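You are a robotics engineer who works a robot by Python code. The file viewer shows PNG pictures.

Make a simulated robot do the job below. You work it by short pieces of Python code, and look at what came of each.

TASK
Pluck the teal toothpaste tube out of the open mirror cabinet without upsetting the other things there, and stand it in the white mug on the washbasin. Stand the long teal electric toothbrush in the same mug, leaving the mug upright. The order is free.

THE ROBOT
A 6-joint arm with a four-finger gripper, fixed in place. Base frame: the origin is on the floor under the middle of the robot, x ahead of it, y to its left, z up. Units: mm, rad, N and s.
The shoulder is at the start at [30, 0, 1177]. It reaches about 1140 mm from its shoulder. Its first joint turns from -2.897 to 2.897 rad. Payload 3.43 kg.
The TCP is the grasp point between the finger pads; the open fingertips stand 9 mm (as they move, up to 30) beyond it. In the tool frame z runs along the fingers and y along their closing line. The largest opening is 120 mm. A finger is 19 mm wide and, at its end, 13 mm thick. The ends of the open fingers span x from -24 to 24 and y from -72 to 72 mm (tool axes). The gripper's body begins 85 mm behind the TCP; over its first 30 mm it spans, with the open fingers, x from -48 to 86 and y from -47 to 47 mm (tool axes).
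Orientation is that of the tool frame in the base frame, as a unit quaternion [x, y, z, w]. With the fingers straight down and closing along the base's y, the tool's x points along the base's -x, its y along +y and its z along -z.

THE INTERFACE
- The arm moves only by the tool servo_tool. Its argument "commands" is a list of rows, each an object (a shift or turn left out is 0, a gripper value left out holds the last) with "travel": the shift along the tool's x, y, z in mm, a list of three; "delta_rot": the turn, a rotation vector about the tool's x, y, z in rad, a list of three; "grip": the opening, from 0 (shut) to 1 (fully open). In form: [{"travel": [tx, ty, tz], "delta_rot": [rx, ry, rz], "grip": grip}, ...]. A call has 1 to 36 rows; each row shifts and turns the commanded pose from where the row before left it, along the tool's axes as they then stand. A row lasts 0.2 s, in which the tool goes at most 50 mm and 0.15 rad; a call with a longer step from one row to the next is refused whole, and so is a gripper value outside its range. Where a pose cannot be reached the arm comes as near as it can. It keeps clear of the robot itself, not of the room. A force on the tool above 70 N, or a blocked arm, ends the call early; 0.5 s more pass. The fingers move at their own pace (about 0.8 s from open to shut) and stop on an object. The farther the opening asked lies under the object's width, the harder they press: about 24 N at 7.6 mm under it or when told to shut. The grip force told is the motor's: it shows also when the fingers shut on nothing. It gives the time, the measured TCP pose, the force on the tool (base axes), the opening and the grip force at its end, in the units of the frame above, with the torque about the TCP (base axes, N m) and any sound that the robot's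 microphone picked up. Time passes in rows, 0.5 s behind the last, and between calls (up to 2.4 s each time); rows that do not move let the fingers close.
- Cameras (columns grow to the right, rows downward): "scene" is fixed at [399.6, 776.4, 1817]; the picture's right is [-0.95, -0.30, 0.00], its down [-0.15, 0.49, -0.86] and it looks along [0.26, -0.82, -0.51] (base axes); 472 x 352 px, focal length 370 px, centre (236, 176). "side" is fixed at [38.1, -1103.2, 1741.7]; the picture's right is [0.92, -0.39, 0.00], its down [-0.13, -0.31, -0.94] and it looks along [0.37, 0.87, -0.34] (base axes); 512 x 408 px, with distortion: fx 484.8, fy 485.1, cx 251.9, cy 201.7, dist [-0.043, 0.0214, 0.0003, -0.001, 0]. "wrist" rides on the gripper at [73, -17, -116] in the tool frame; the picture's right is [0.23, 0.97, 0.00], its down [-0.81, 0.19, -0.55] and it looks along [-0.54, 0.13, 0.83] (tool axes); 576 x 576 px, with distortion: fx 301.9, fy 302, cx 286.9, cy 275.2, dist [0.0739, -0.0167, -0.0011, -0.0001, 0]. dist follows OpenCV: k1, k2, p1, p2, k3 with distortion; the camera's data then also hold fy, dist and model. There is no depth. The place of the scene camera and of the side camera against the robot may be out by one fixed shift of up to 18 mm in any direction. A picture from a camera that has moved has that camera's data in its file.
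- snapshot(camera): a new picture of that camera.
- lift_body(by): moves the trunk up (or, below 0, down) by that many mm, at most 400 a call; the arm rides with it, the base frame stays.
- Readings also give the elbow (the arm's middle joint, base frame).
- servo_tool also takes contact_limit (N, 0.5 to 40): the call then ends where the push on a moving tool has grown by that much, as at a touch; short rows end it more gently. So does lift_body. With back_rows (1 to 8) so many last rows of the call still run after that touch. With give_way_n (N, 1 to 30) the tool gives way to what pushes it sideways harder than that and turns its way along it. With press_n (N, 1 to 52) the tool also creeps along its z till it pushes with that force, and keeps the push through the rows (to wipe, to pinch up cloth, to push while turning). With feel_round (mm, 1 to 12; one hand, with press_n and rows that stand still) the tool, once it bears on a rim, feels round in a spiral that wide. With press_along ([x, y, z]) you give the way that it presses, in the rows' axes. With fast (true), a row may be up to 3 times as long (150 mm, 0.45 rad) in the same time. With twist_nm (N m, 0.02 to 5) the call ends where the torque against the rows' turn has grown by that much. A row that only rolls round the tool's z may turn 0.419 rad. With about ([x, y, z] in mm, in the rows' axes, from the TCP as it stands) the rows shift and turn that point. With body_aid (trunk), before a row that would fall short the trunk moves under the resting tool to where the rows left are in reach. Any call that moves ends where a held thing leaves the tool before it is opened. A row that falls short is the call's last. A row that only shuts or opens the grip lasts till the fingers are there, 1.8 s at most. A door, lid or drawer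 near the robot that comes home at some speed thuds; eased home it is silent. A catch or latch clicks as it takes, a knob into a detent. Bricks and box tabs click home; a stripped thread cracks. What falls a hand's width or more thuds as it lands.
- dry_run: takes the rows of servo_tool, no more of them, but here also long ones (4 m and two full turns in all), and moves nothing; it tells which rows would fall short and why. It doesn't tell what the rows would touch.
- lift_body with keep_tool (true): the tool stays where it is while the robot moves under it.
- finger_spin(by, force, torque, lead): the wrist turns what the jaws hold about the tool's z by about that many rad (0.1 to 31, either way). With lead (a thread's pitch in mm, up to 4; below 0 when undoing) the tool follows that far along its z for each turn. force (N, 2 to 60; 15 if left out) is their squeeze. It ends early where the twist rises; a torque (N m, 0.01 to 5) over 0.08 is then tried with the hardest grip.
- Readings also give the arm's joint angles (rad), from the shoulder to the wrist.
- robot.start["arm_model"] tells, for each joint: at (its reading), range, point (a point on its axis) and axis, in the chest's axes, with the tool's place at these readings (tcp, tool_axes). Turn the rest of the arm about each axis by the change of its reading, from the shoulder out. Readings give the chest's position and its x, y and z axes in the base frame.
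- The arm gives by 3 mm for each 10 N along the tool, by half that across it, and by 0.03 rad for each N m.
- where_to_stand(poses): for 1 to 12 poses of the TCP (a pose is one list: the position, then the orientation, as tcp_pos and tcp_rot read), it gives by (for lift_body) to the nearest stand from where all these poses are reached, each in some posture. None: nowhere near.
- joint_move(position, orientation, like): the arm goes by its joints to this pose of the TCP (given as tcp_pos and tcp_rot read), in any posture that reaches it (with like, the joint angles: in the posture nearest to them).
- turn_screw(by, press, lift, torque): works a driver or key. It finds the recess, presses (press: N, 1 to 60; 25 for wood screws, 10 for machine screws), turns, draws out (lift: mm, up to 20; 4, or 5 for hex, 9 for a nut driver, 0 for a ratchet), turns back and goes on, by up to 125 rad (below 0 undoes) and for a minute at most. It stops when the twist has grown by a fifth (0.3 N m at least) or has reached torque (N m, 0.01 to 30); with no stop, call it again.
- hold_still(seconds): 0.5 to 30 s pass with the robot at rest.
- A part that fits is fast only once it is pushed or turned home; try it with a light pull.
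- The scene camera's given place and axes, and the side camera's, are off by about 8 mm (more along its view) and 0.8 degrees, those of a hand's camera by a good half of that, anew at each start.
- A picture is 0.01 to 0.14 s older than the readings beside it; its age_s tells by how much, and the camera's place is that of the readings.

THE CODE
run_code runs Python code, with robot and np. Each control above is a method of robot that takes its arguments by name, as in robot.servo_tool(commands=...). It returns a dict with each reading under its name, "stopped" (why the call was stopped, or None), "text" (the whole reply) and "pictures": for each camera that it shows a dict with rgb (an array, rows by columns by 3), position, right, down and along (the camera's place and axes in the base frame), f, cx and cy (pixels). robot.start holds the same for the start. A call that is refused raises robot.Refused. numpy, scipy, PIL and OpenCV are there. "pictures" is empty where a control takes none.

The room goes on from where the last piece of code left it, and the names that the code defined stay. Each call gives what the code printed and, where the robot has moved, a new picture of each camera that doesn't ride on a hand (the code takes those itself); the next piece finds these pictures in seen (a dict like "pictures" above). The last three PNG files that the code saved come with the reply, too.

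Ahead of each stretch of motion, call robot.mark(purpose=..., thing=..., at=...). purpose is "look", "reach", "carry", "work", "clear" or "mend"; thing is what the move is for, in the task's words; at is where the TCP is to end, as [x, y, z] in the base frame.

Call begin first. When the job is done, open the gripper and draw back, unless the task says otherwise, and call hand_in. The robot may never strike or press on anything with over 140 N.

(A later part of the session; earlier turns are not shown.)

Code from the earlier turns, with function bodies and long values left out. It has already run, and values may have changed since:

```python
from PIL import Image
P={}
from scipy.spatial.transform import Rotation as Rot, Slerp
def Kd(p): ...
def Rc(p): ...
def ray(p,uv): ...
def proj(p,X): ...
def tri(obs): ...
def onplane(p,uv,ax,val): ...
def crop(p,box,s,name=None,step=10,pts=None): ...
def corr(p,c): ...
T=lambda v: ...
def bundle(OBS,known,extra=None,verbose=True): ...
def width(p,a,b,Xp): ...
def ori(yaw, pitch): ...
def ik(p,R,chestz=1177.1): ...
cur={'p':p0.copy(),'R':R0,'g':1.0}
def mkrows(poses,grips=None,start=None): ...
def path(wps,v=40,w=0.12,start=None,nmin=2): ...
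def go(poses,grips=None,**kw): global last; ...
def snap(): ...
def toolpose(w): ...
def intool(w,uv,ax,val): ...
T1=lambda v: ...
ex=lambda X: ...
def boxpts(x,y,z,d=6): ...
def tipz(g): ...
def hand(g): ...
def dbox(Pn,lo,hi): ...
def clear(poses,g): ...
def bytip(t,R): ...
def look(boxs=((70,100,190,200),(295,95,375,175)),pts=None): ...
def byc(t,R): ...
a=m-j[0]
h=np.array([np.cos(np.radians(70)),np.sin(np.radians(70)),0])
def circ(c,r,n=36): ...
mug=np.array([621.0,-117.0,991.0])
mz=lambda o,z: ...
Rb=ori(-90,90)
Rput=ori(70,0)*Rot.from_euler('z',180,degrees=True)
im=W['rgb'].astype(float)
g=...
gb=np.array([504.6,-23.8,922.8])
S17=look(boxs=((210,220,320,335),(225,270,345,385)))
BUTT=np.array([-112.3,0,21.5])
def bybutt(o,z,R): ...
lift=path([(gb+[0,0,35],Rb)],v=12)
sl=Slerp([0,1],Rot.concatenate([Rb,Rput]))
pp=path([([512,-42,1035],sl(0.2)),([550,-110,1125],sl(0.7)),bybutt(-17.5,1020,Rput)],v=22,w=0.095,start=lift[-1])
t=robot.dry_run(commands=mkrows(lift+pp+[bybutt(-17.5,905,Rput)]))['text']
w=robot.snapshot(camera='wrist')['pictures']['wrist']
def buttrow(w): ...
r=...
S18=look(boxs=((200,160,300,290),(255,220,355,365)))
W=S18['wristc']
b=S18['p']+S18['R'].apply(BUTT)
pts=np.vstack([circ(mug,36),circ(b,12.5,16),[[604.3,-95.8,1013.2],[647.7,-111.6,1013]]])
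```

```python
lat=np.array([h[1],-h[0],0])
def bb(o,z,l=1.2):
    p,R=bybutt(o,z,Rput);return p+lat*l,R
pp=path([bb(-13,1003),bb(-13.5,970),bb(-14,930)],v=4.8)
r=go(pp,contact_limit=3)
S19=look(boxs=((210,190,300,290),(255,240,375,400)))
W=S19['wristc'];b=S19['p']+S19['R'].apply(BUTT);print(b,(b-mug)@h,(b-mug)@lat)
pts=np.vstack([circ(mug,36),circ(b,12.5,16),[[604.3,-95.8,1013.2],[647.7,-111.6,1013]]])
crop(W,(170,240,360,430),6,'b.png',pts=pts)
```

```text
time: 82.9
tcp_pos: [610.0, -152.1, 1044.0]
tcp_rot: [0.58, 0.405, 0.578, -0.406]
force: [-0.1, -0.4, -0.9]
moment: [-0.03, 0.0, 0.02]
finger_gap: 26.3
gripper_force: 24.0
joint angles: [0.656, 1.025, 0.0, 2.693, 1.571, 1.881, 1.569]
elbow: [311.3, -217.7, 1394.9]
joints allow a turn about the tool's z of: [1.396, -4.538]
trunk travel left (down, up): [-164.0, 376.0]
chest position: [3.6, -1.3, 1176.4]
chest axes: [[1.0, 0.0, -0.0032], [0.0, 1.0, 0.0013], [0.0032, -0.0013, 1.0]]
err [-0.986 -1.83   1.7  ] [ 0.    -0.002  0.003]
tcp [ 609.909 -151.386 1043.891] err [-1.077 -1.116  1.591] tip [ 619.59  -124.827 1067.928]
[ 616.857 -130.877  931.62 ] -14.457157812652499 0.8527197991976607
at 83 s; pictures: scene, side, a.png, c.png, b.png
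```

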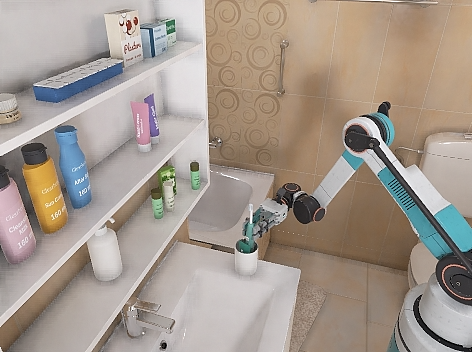

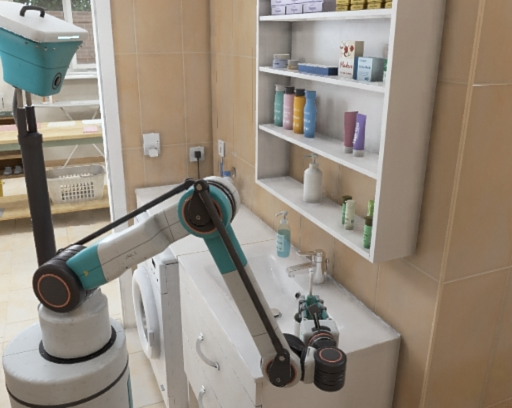

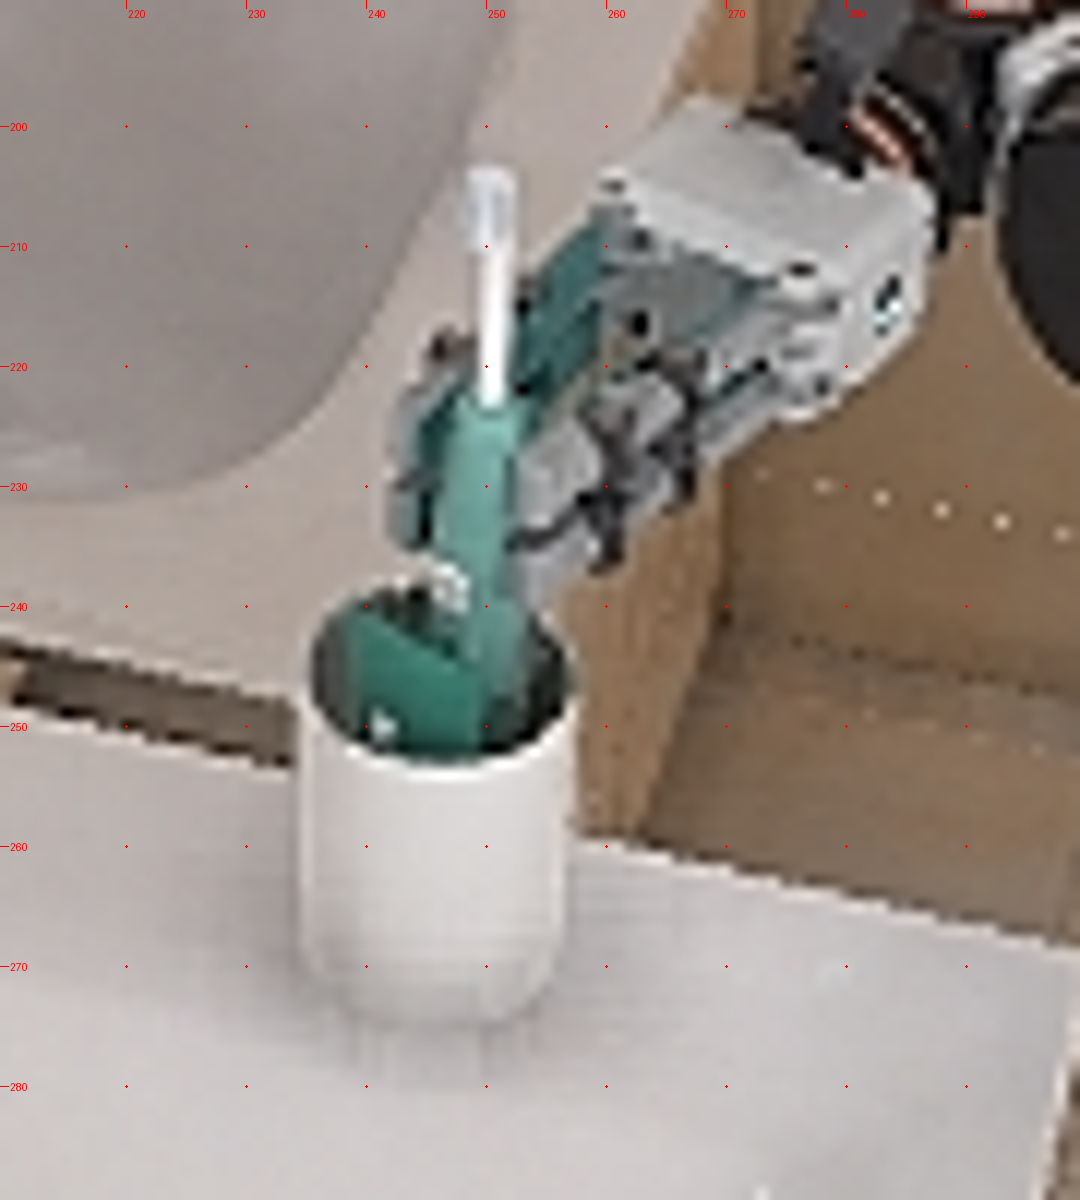

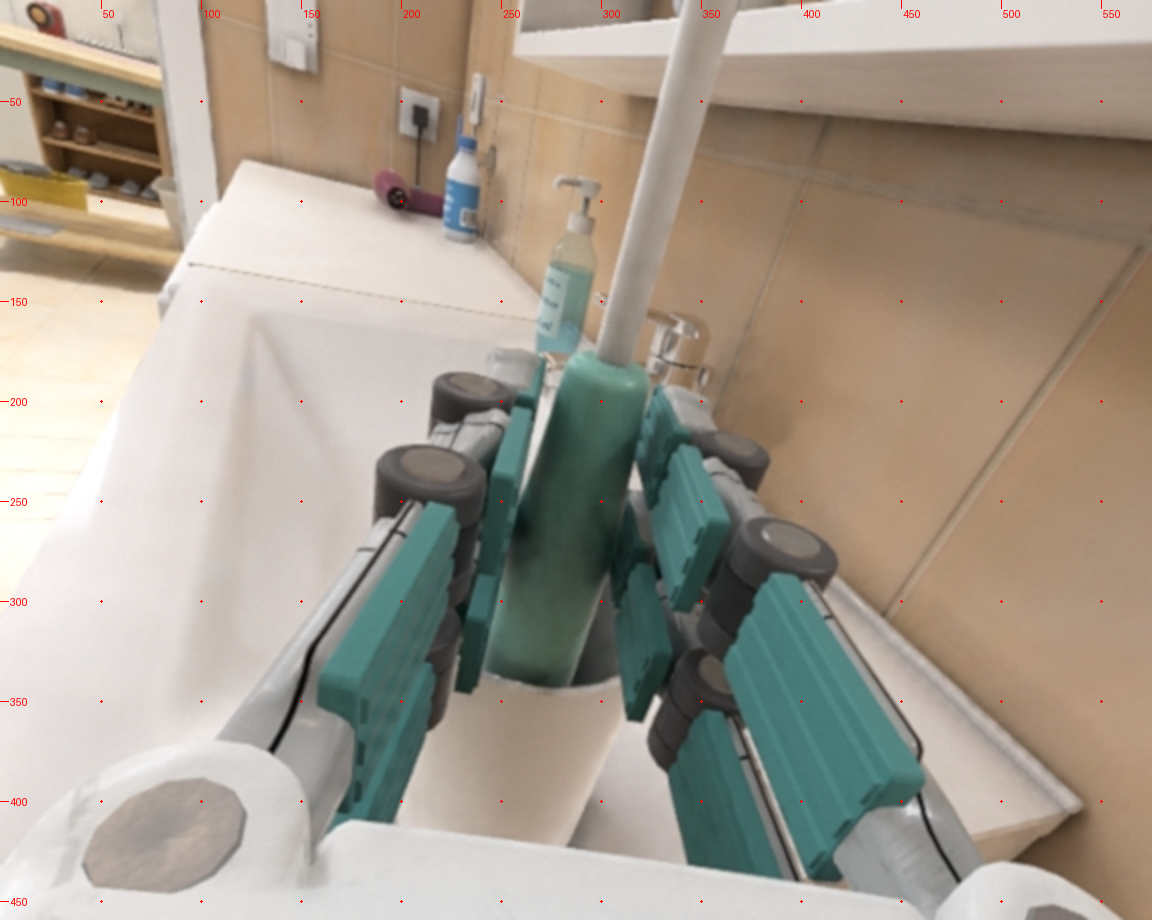

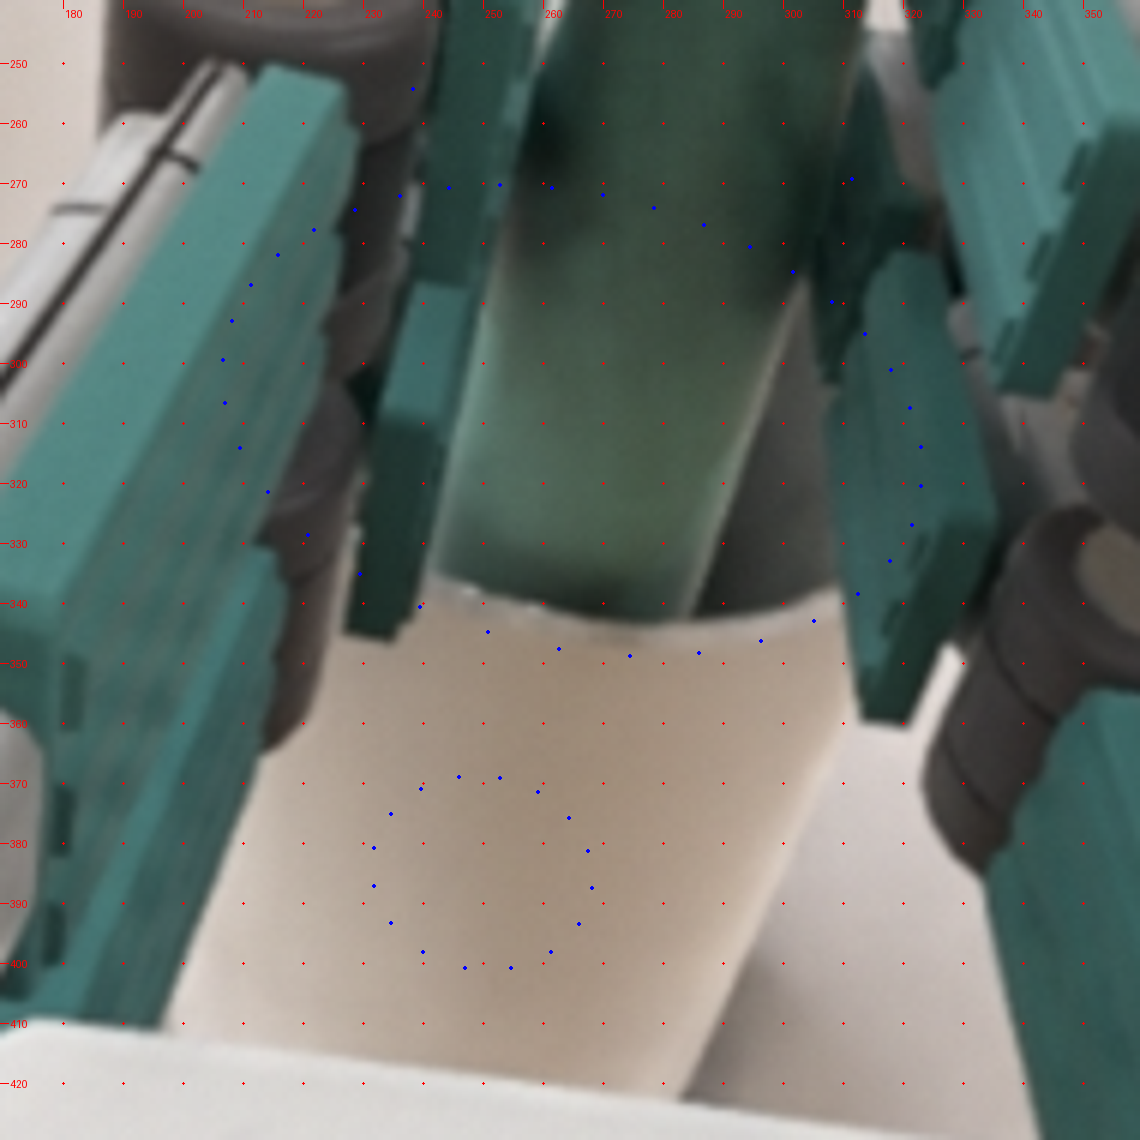

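```python
pp=path([bb(-14,905)],v=2)
r=go(pp,contact_limit=2.5)
S20=look(boxs=((210,190,300,290),(255,240,375,400)))
b=S20['p']+S20['R'].apply(BUTT);print(b,(b-mug)@h,(b-mug)@lat)
```

```text
time: 86.1
tcp_pos: [609.9, -151.6, 1018.8]
tcp_rot: [0.58, 0.406, 0.578, -0.407]
force: [0.1, 0.6, -0.5]
moment: [-0.04, 0.02, -0.05]
finger_gap: 26.3
gripper_force: 23.5
joint angles: [0.654, 1.079, 0.0, 2.724, 1.569, 1.88, 1.569]
elbow: [320.8, -224.9, 1373.8]
joints allow a turn about the tool's z of: [1.396, -4.538]
trunk travel left (down, up): [-164.0, 376.0]
chest position: [3.6, -1.3, 1176.4]
chest axes: [[1.0, 0.0, -0.0032], [0.0, 1.0, 0.0013], [0.0032, -0.0013, 1.0]]
err [-1.086 -1.33   1.5  ] [ 0.003 -0.002  0.003]
tcp [ 609.658 -151.316 1018.383] err [-1.327 -1.046  1.083] tip [ 619.234 -124.646 1042.339]
[ 616.575 -131.139  906.05 ] -14.799282132479854 0.6777169973813467
at 86 s; pictures: scene, side, a.png, b.png, c.png
```

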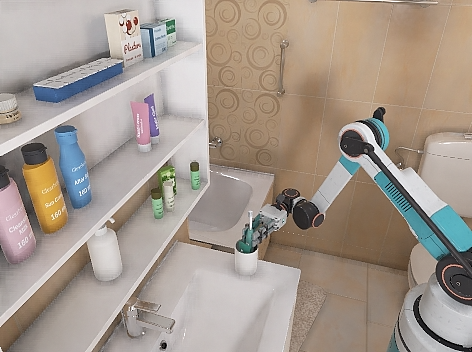

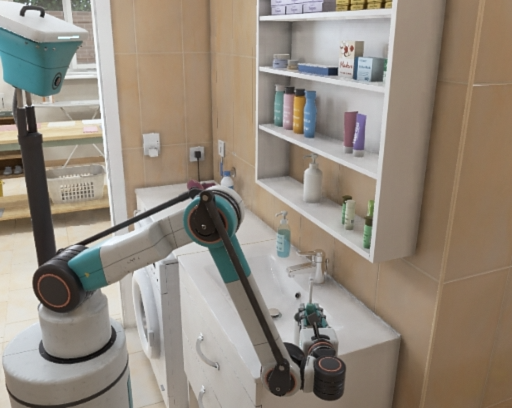

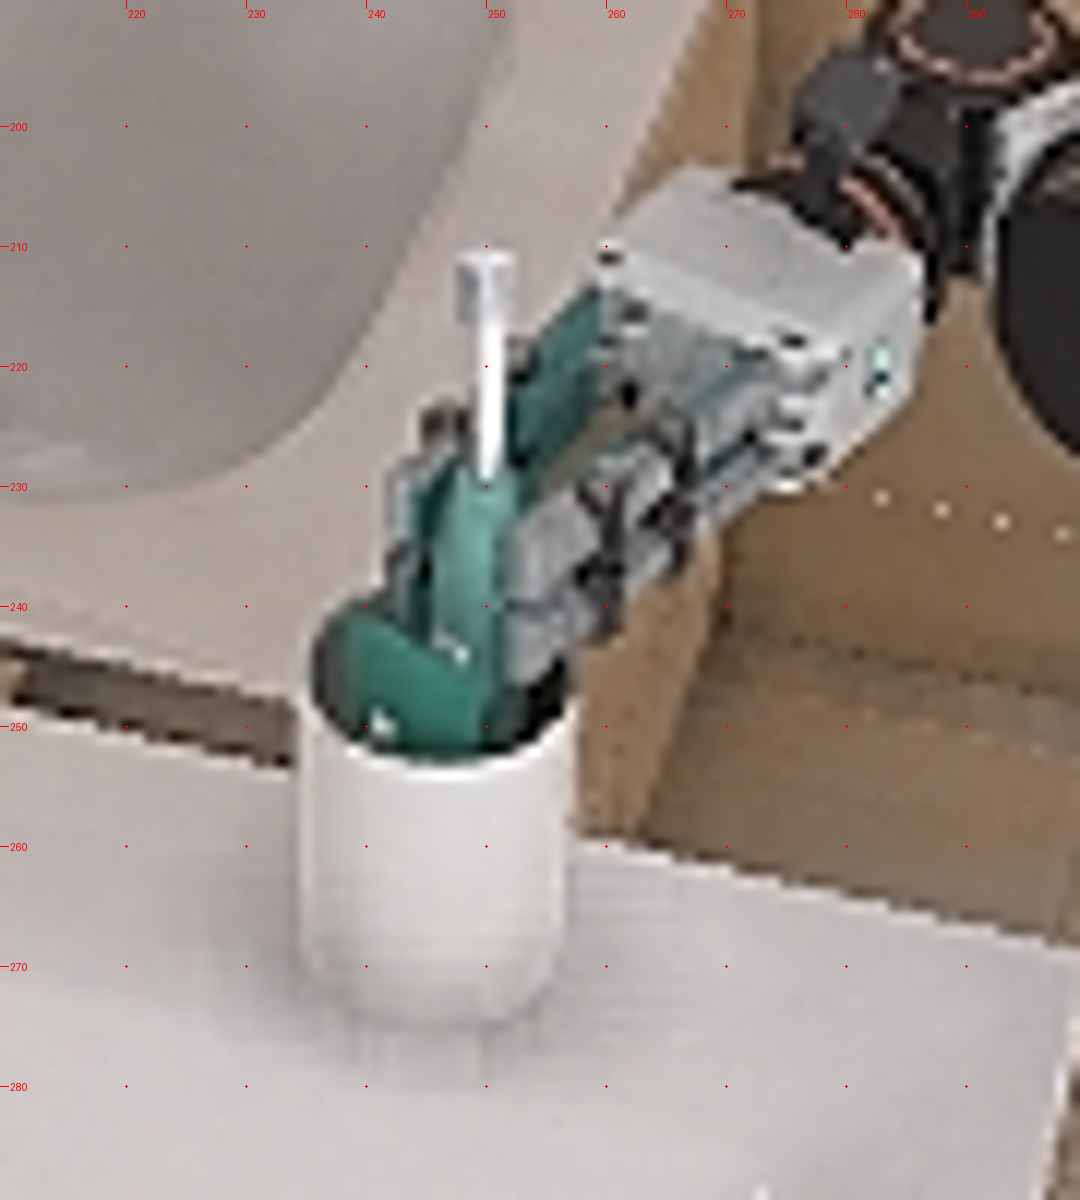

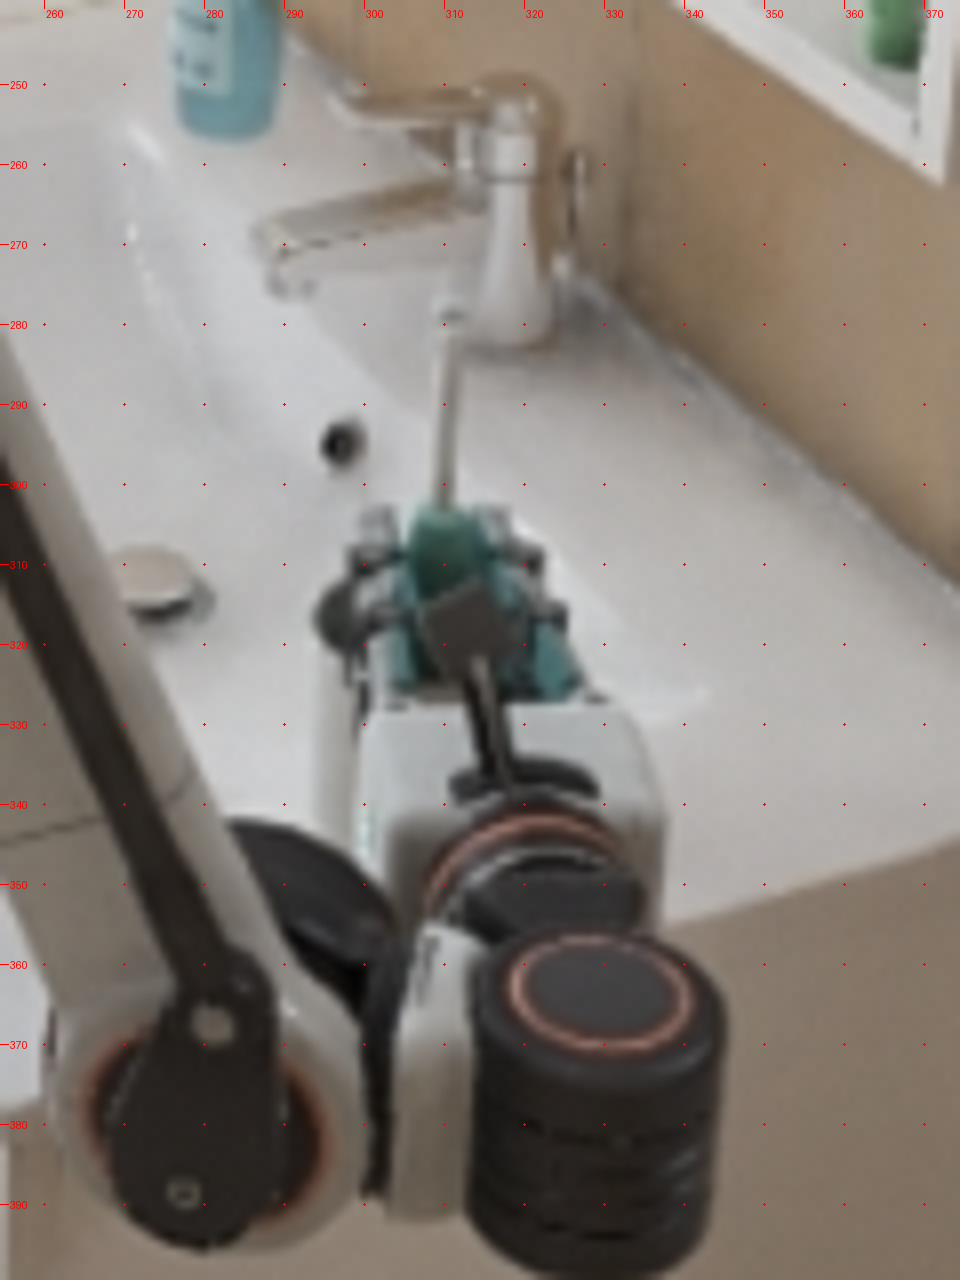

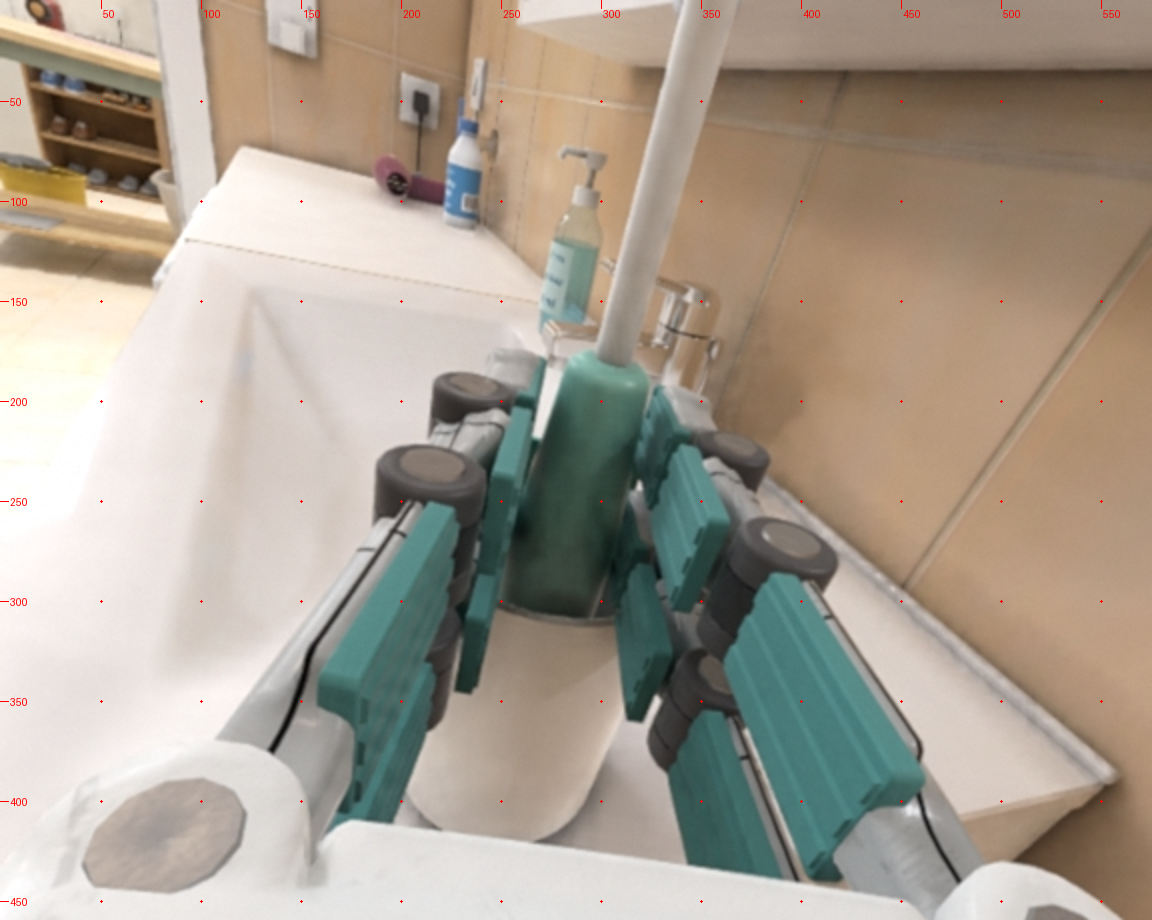

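```python
away=cur['p']-h*110+[0,0,90]
robot.mark(purpose='clear',thing='teal electric toothbrush',at=[float(v) for v in away])
r=go([(cur['p'],cur['R'])]*3,grips=[0.19,0.25,None])
S21=look(boxs=((210,190,300,290),(255,240,375,400)))
```

```text
time: 87.3
tcp_pos: [610.1, -151.1, 1018.6]
tcp_rot: [0.58, 0.405, 0.577, -0.408]
force: [-0.7, -0.1, 0.3]
mean force: [0.02, 0.03, -0.52]
moment: [0.01, -0.02, 0.0]
finger_gap: 29.7
gripper_force: 0.1
joint angles: [0.654, 1.079, 0.0, 2.724, 1.569, 1.878, 1.573]
elbow: [320.8, -224.9, 1373.8]
joints allow a turn about the tool's z of: [1.396, -4.538]
trunk travel left (down, up): [-164.0, 376.0]
chest position: [3.5, -1.3, 1176.4]
chest axes: [[1.0, 0.0, -0.0031], [0.0, 1.0, 0.0012], [0.0031, -0.0012, 1.0]]
err [-0.886 -0.83   1.3  ] [ 0.003 -0.001  0.006]
tcp [ 609.809 -150.736 1018.184] err [-1.177 -0.467  0.884] tip [ 619.446 -124.098 1042.151]
at 88 s; pictures: scene, side, a.png, b.png, c.png
```

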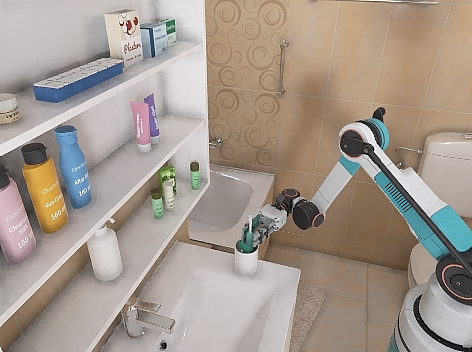

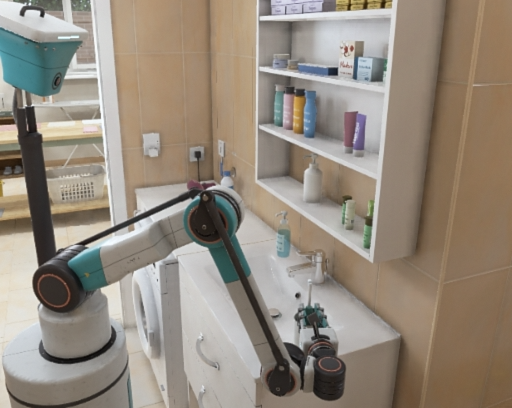

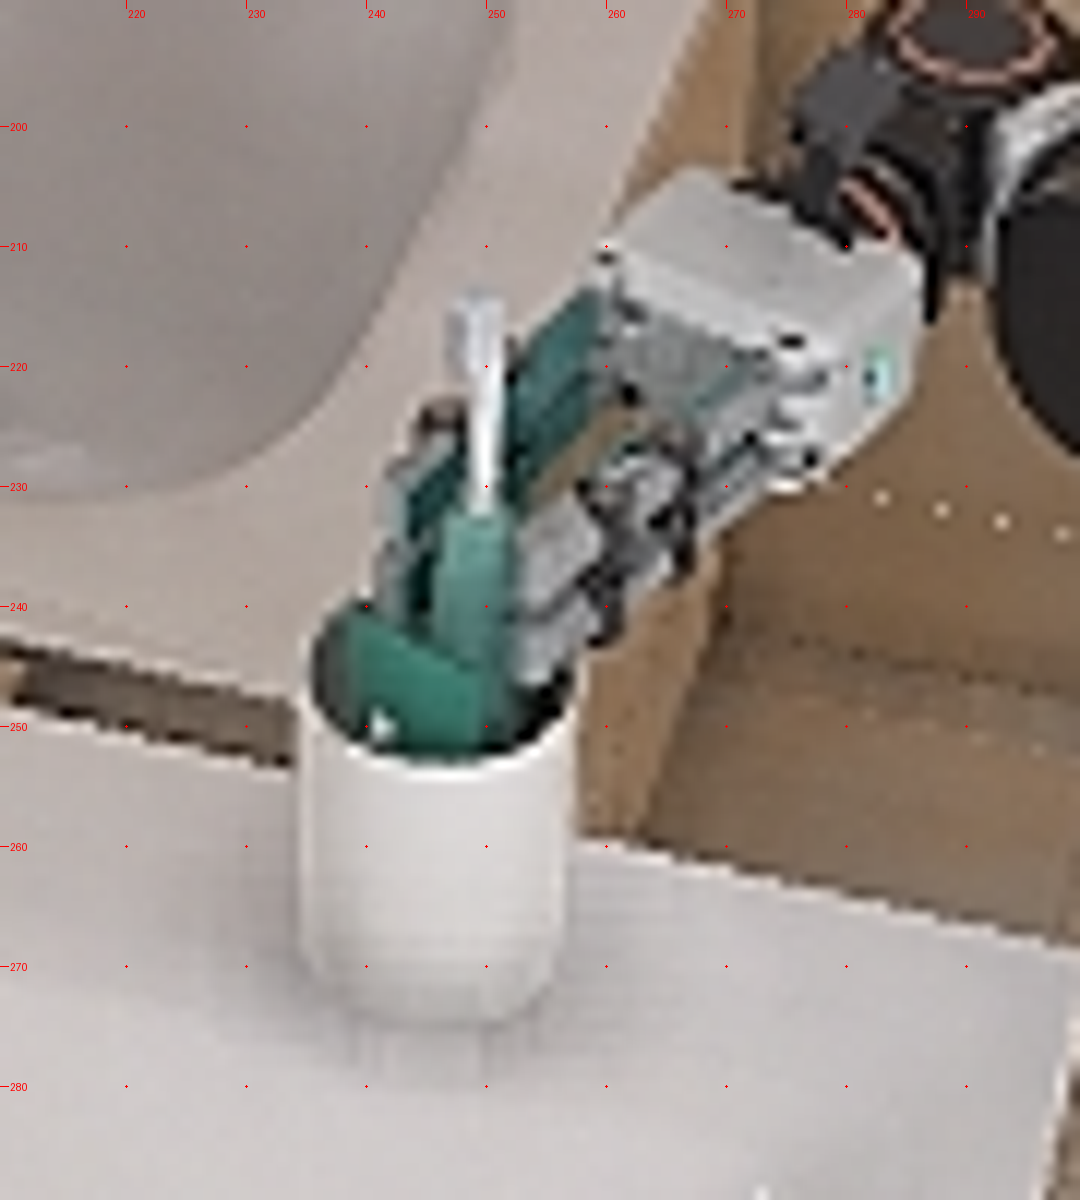

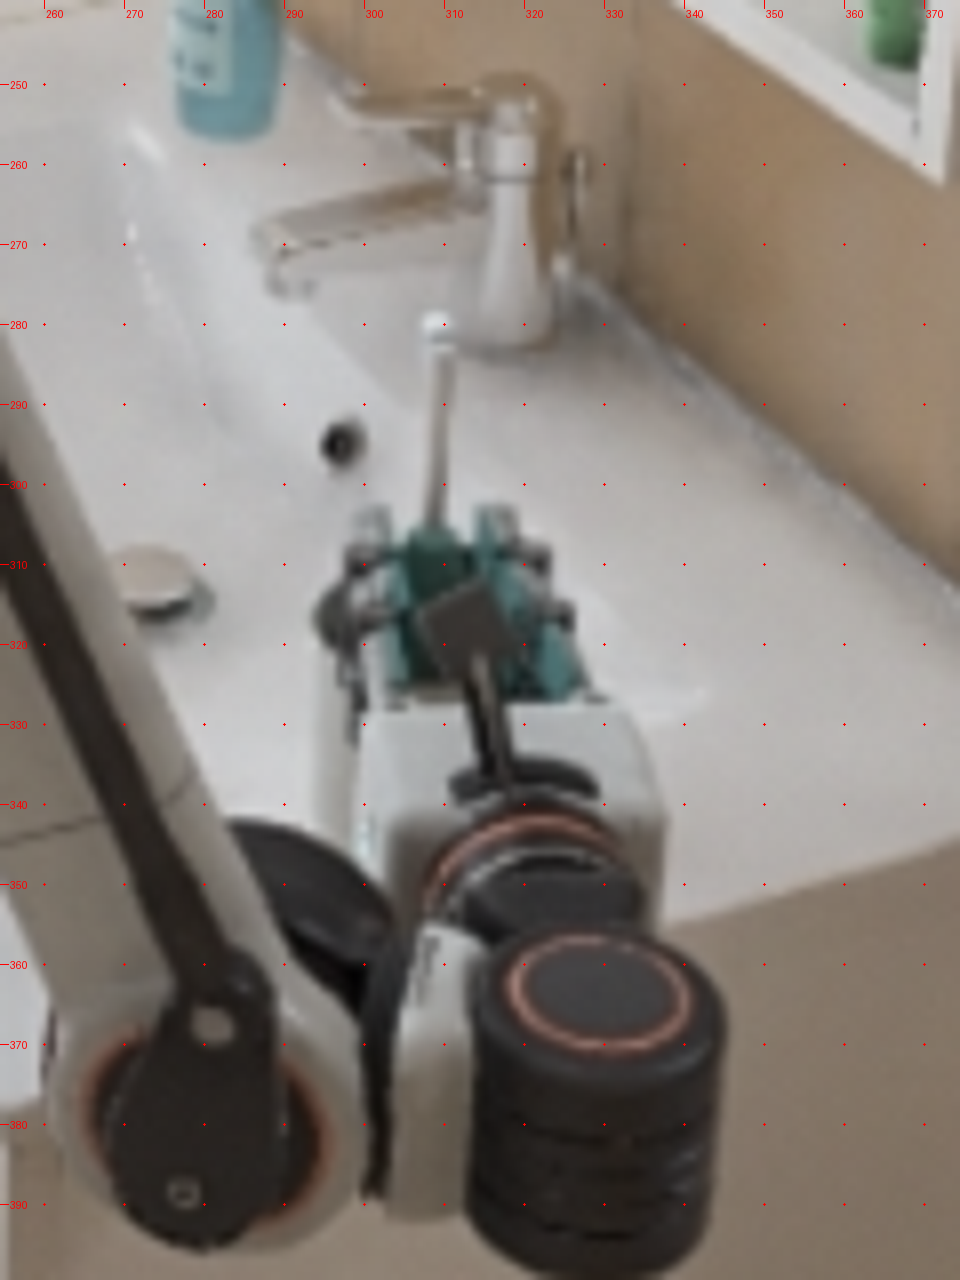

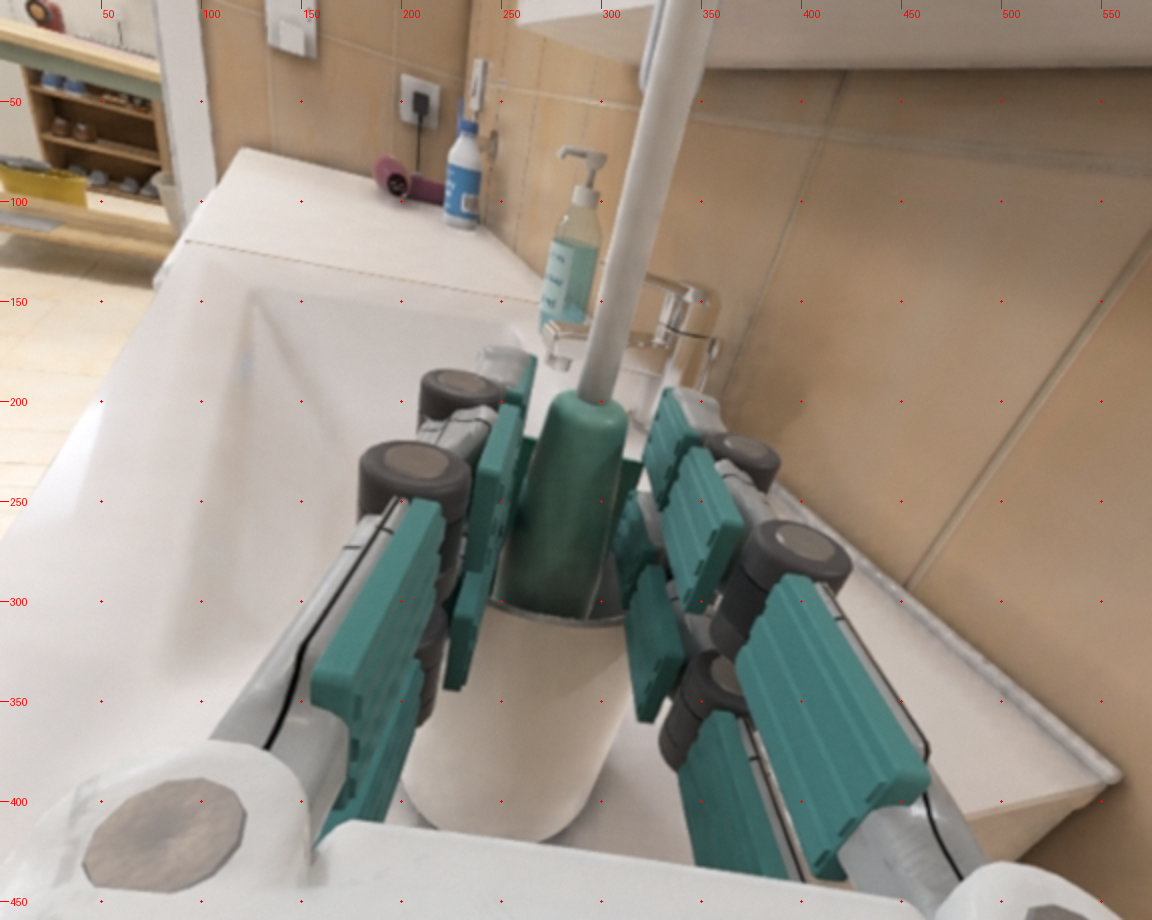

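```python
q=cur['p'].copy()
away=q-h*120+[0,0,190]
first=[(q+[0,0,dz]-h*d,Rput) for dz,d in [(2,0),(4.5,0),(7,1),(9,3),(11,7),(14,14),(18,24)]]
pp=path([(q-h*65+[0,0,45],Rput),(away,Rput)],v=24,start=first[-1])
t=robot.dry_run(commands=mkrows(first+pp))['text'];print(t,clear(pp,119));assert 'every row' in t
robot.mark(purpose='clear',thing='teal electric toothbrush',at=[float(v) for v in away])
g=[None]*(len(first)+len(pp));g[1]=0.5;g[9]=1.0
r=go(first+pp,grips=g)
S22=look(boxs=((210,190,300,290),(255,240,375,380)))
a=crop(P['scene'],(0,0,300,350),3,step=1000);b=crop(S22['scene'],(0,0,300,350),3,step=1000)
im=Image.new('RGB',(1800,1050));im.paste(a,(0,0));im.paste(b,(900,0));im.save('a.png')
```

```text
would fall short: row 14, 16 (row 14: joint 5 at its end (1 is at the shoulder); short by 13.0 mm and 0.017 rad; no clear posture reaches the last pose from here; it does with the tool turned by [0.244, -0.087, 0.0] rad about the base axes; with body_aid the robot looks for a place from which the rows are in reach) {'wall': 233.1, 'shelf': 221.2, 'upper': 396.7, 'low': 140.2, 'cabside': 139.5, 'pink': 406.4, 'blue': 595.4, 'basin': 121.3, 'tap': 363.1}
Traceback (most recent call last):
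  File "code43", line 6, in <module>
    t=robot.dry_run(commands=mkrows(first+pp))['text'];print(t,clear(pp,119));assert 'every row' in t
                                                                                     ^^^^^^^^^^^^^^^^
AssertionError
at 88 s; pictures: scene, side
```

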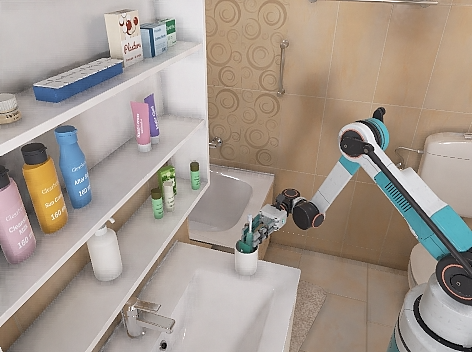

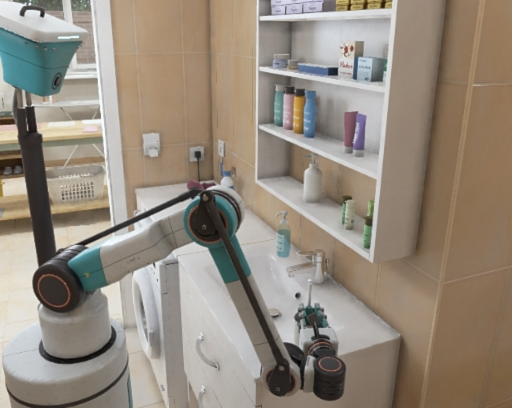

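```python
flip=Rot.from_euler('z',180,degrees=True)
away=q-h*125+[-20,0,200]
pp=path([(q-h*65+[0,0,45],ori(68,2)*flip),(away,ori(52,25)*flip)],v=24,start=first[-1])
t=robot.dry_run(commands=mkrows(first+pp))['text'];print(t,clear(pp,119),max(ik(*x)[4] for x in pp));assert 'every row' in t
robot.mark(purpose='clear',thing='teal electric toothbrush',at=[float(v) for v in away])
g=[None]*(len(first)+len(pp));g[1]=0.5;g[9]=1.0
r=go(first+pp,grips=g)
S22=look(boxs=((210,190,300,290),(255,240,375,380)))
a=crop(P['scene'],(0,0,300,350),3,step=1000);b=crop(S22['scene'],(0,0,300,350),3,step=1000)
im=Image.new('RGB',(1800,1050));im.paste(a,(0,0));im.paste(b,(900,0));im.save('a.png')
```

```text
every row is in reach {'wall': 232.8, 'shelf': 242.4, 'upper': 379.0, 'low': 140.0, 'cabside': 139.2, 'pink': 429.5, 'blue': 595.3, 'basin': 121.3, 'tap': 362.6} 1.935736863790047
time: 91.9
tcp_pos: [547.4, -267.8, 1219.6]
tcp_rot: [0.758, 0.372, 0.482, -0.235]
force: [-0.2, 0.4, -0.2]
moment: [-0.02, 0.01, -0.02]
finger_gap: 119.7
gripper_force: 0.0
joint angles: [0.86, 0.431, 0.0, 2.213, 1.122, 1.751, 1.48]
elbow: [143.1, -130.9, 1556.2]
joints allow a turn about the tool's z of: [1.396, -4.363]
trunk travel left (down, up): [-164.0, 376.0]
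chest position: [3.3, -2.4, 1175.7]
chest axes: [[1.0, 0.0, -0.0022], [0.0, 1.0, 0.0012], [0.0022, -0.0012, 1.0]]
err [-0.833 -0.069  2.3  ] [ 0.002 -0.003 -0.004]
tcp [ 549.195 -267.551 1218.05 ] err [0.962 0.18  0.75 ] tip [ 571.113 -239.191 1227.653]
at 92 s; pictures: scene, side, b.png, c.png, a.png
```

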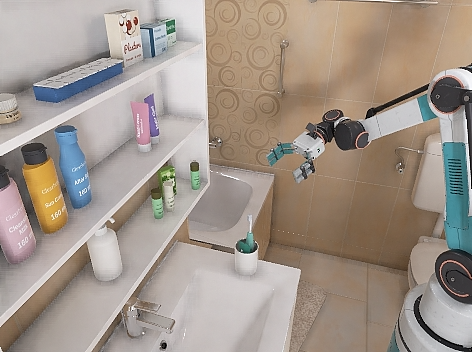

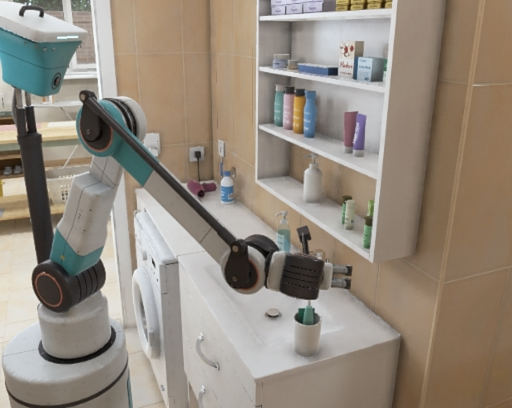

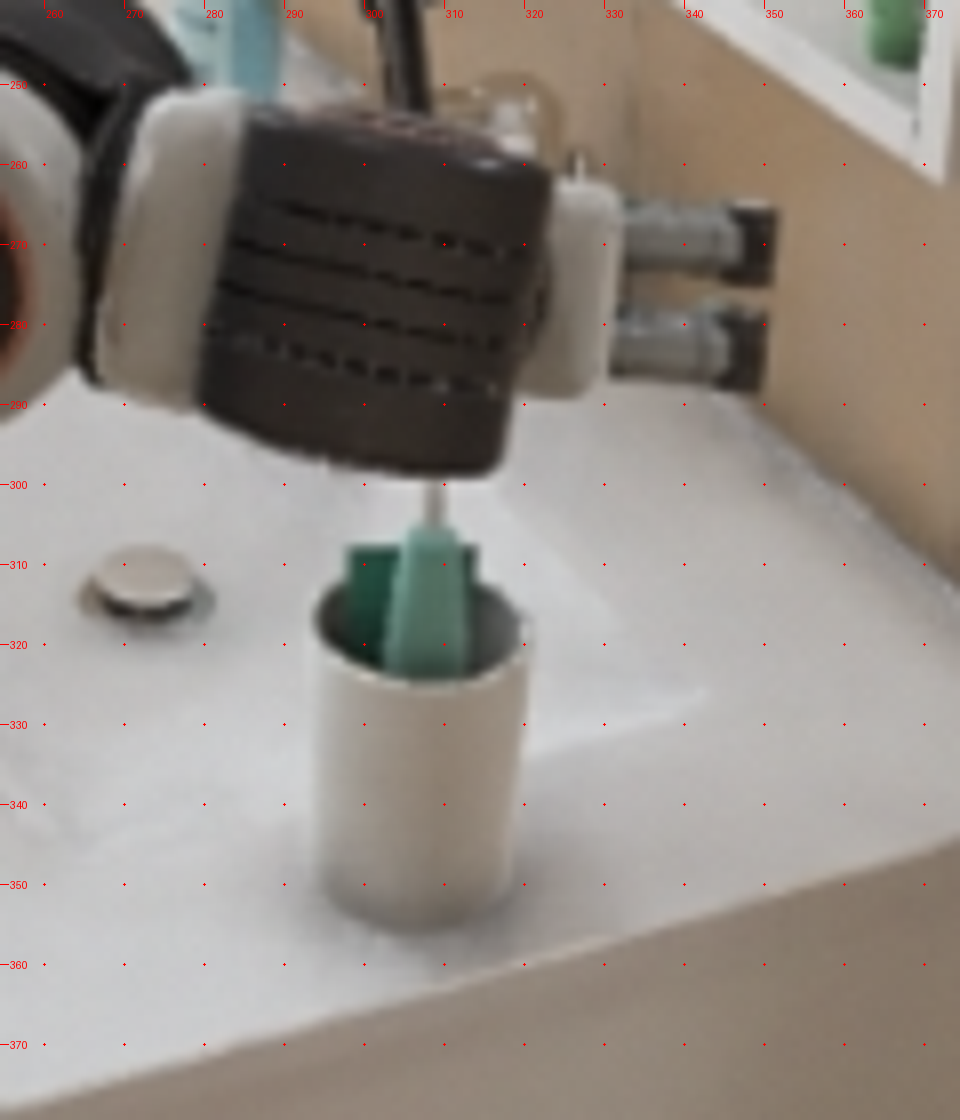

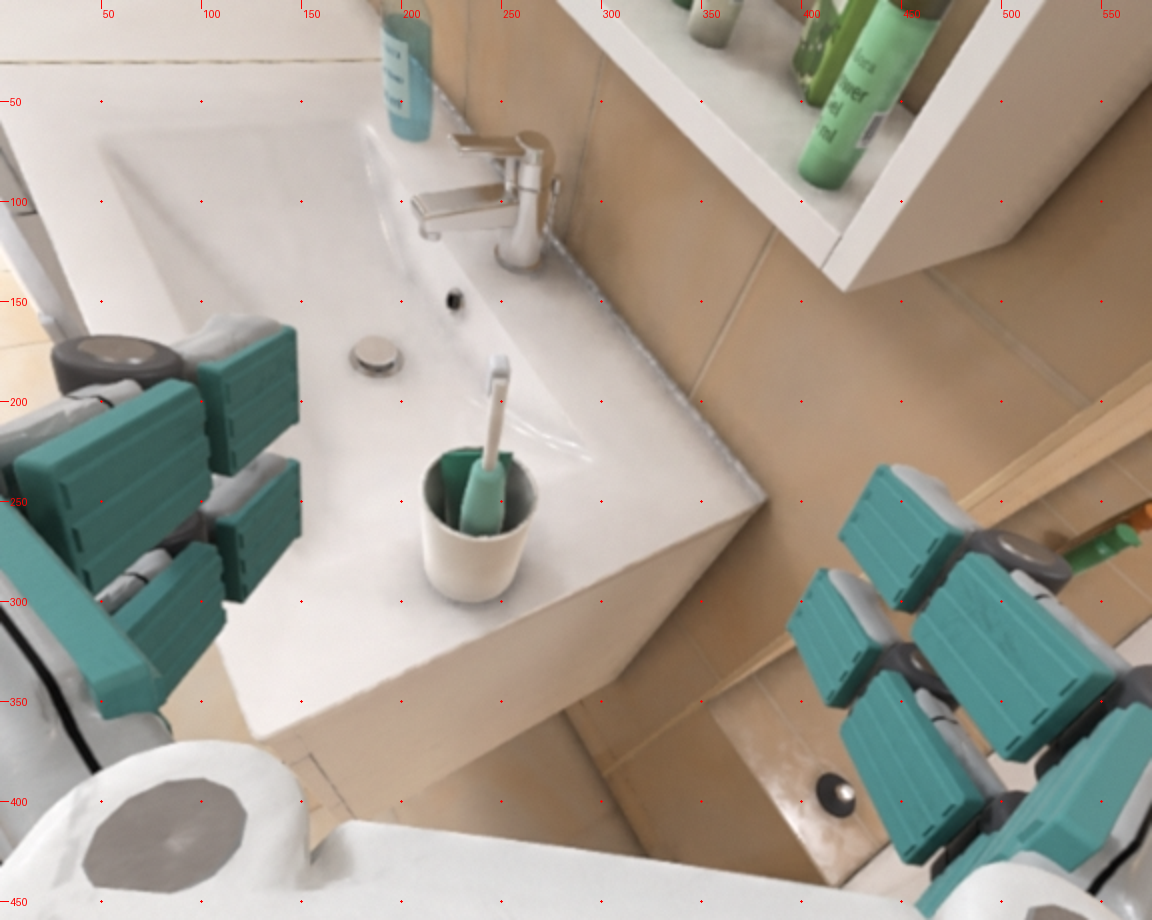

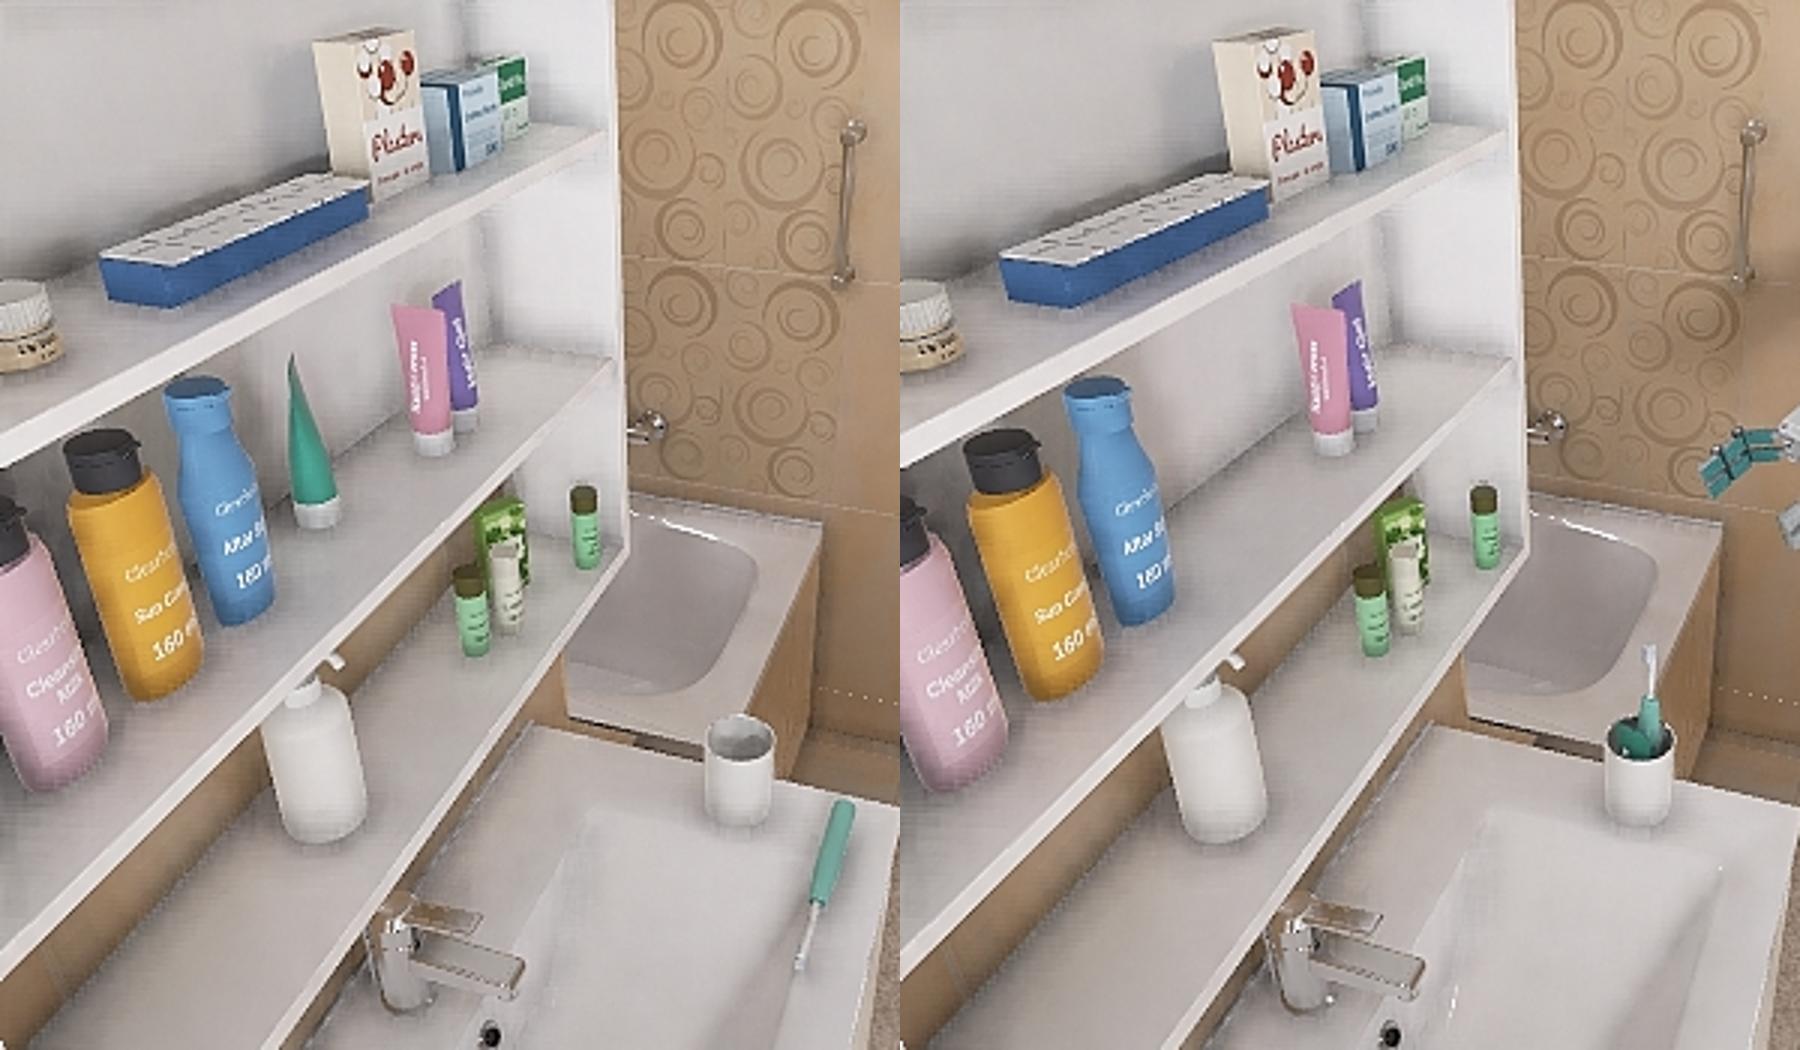

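Request:
hand_in()

```text
Handed in.
```

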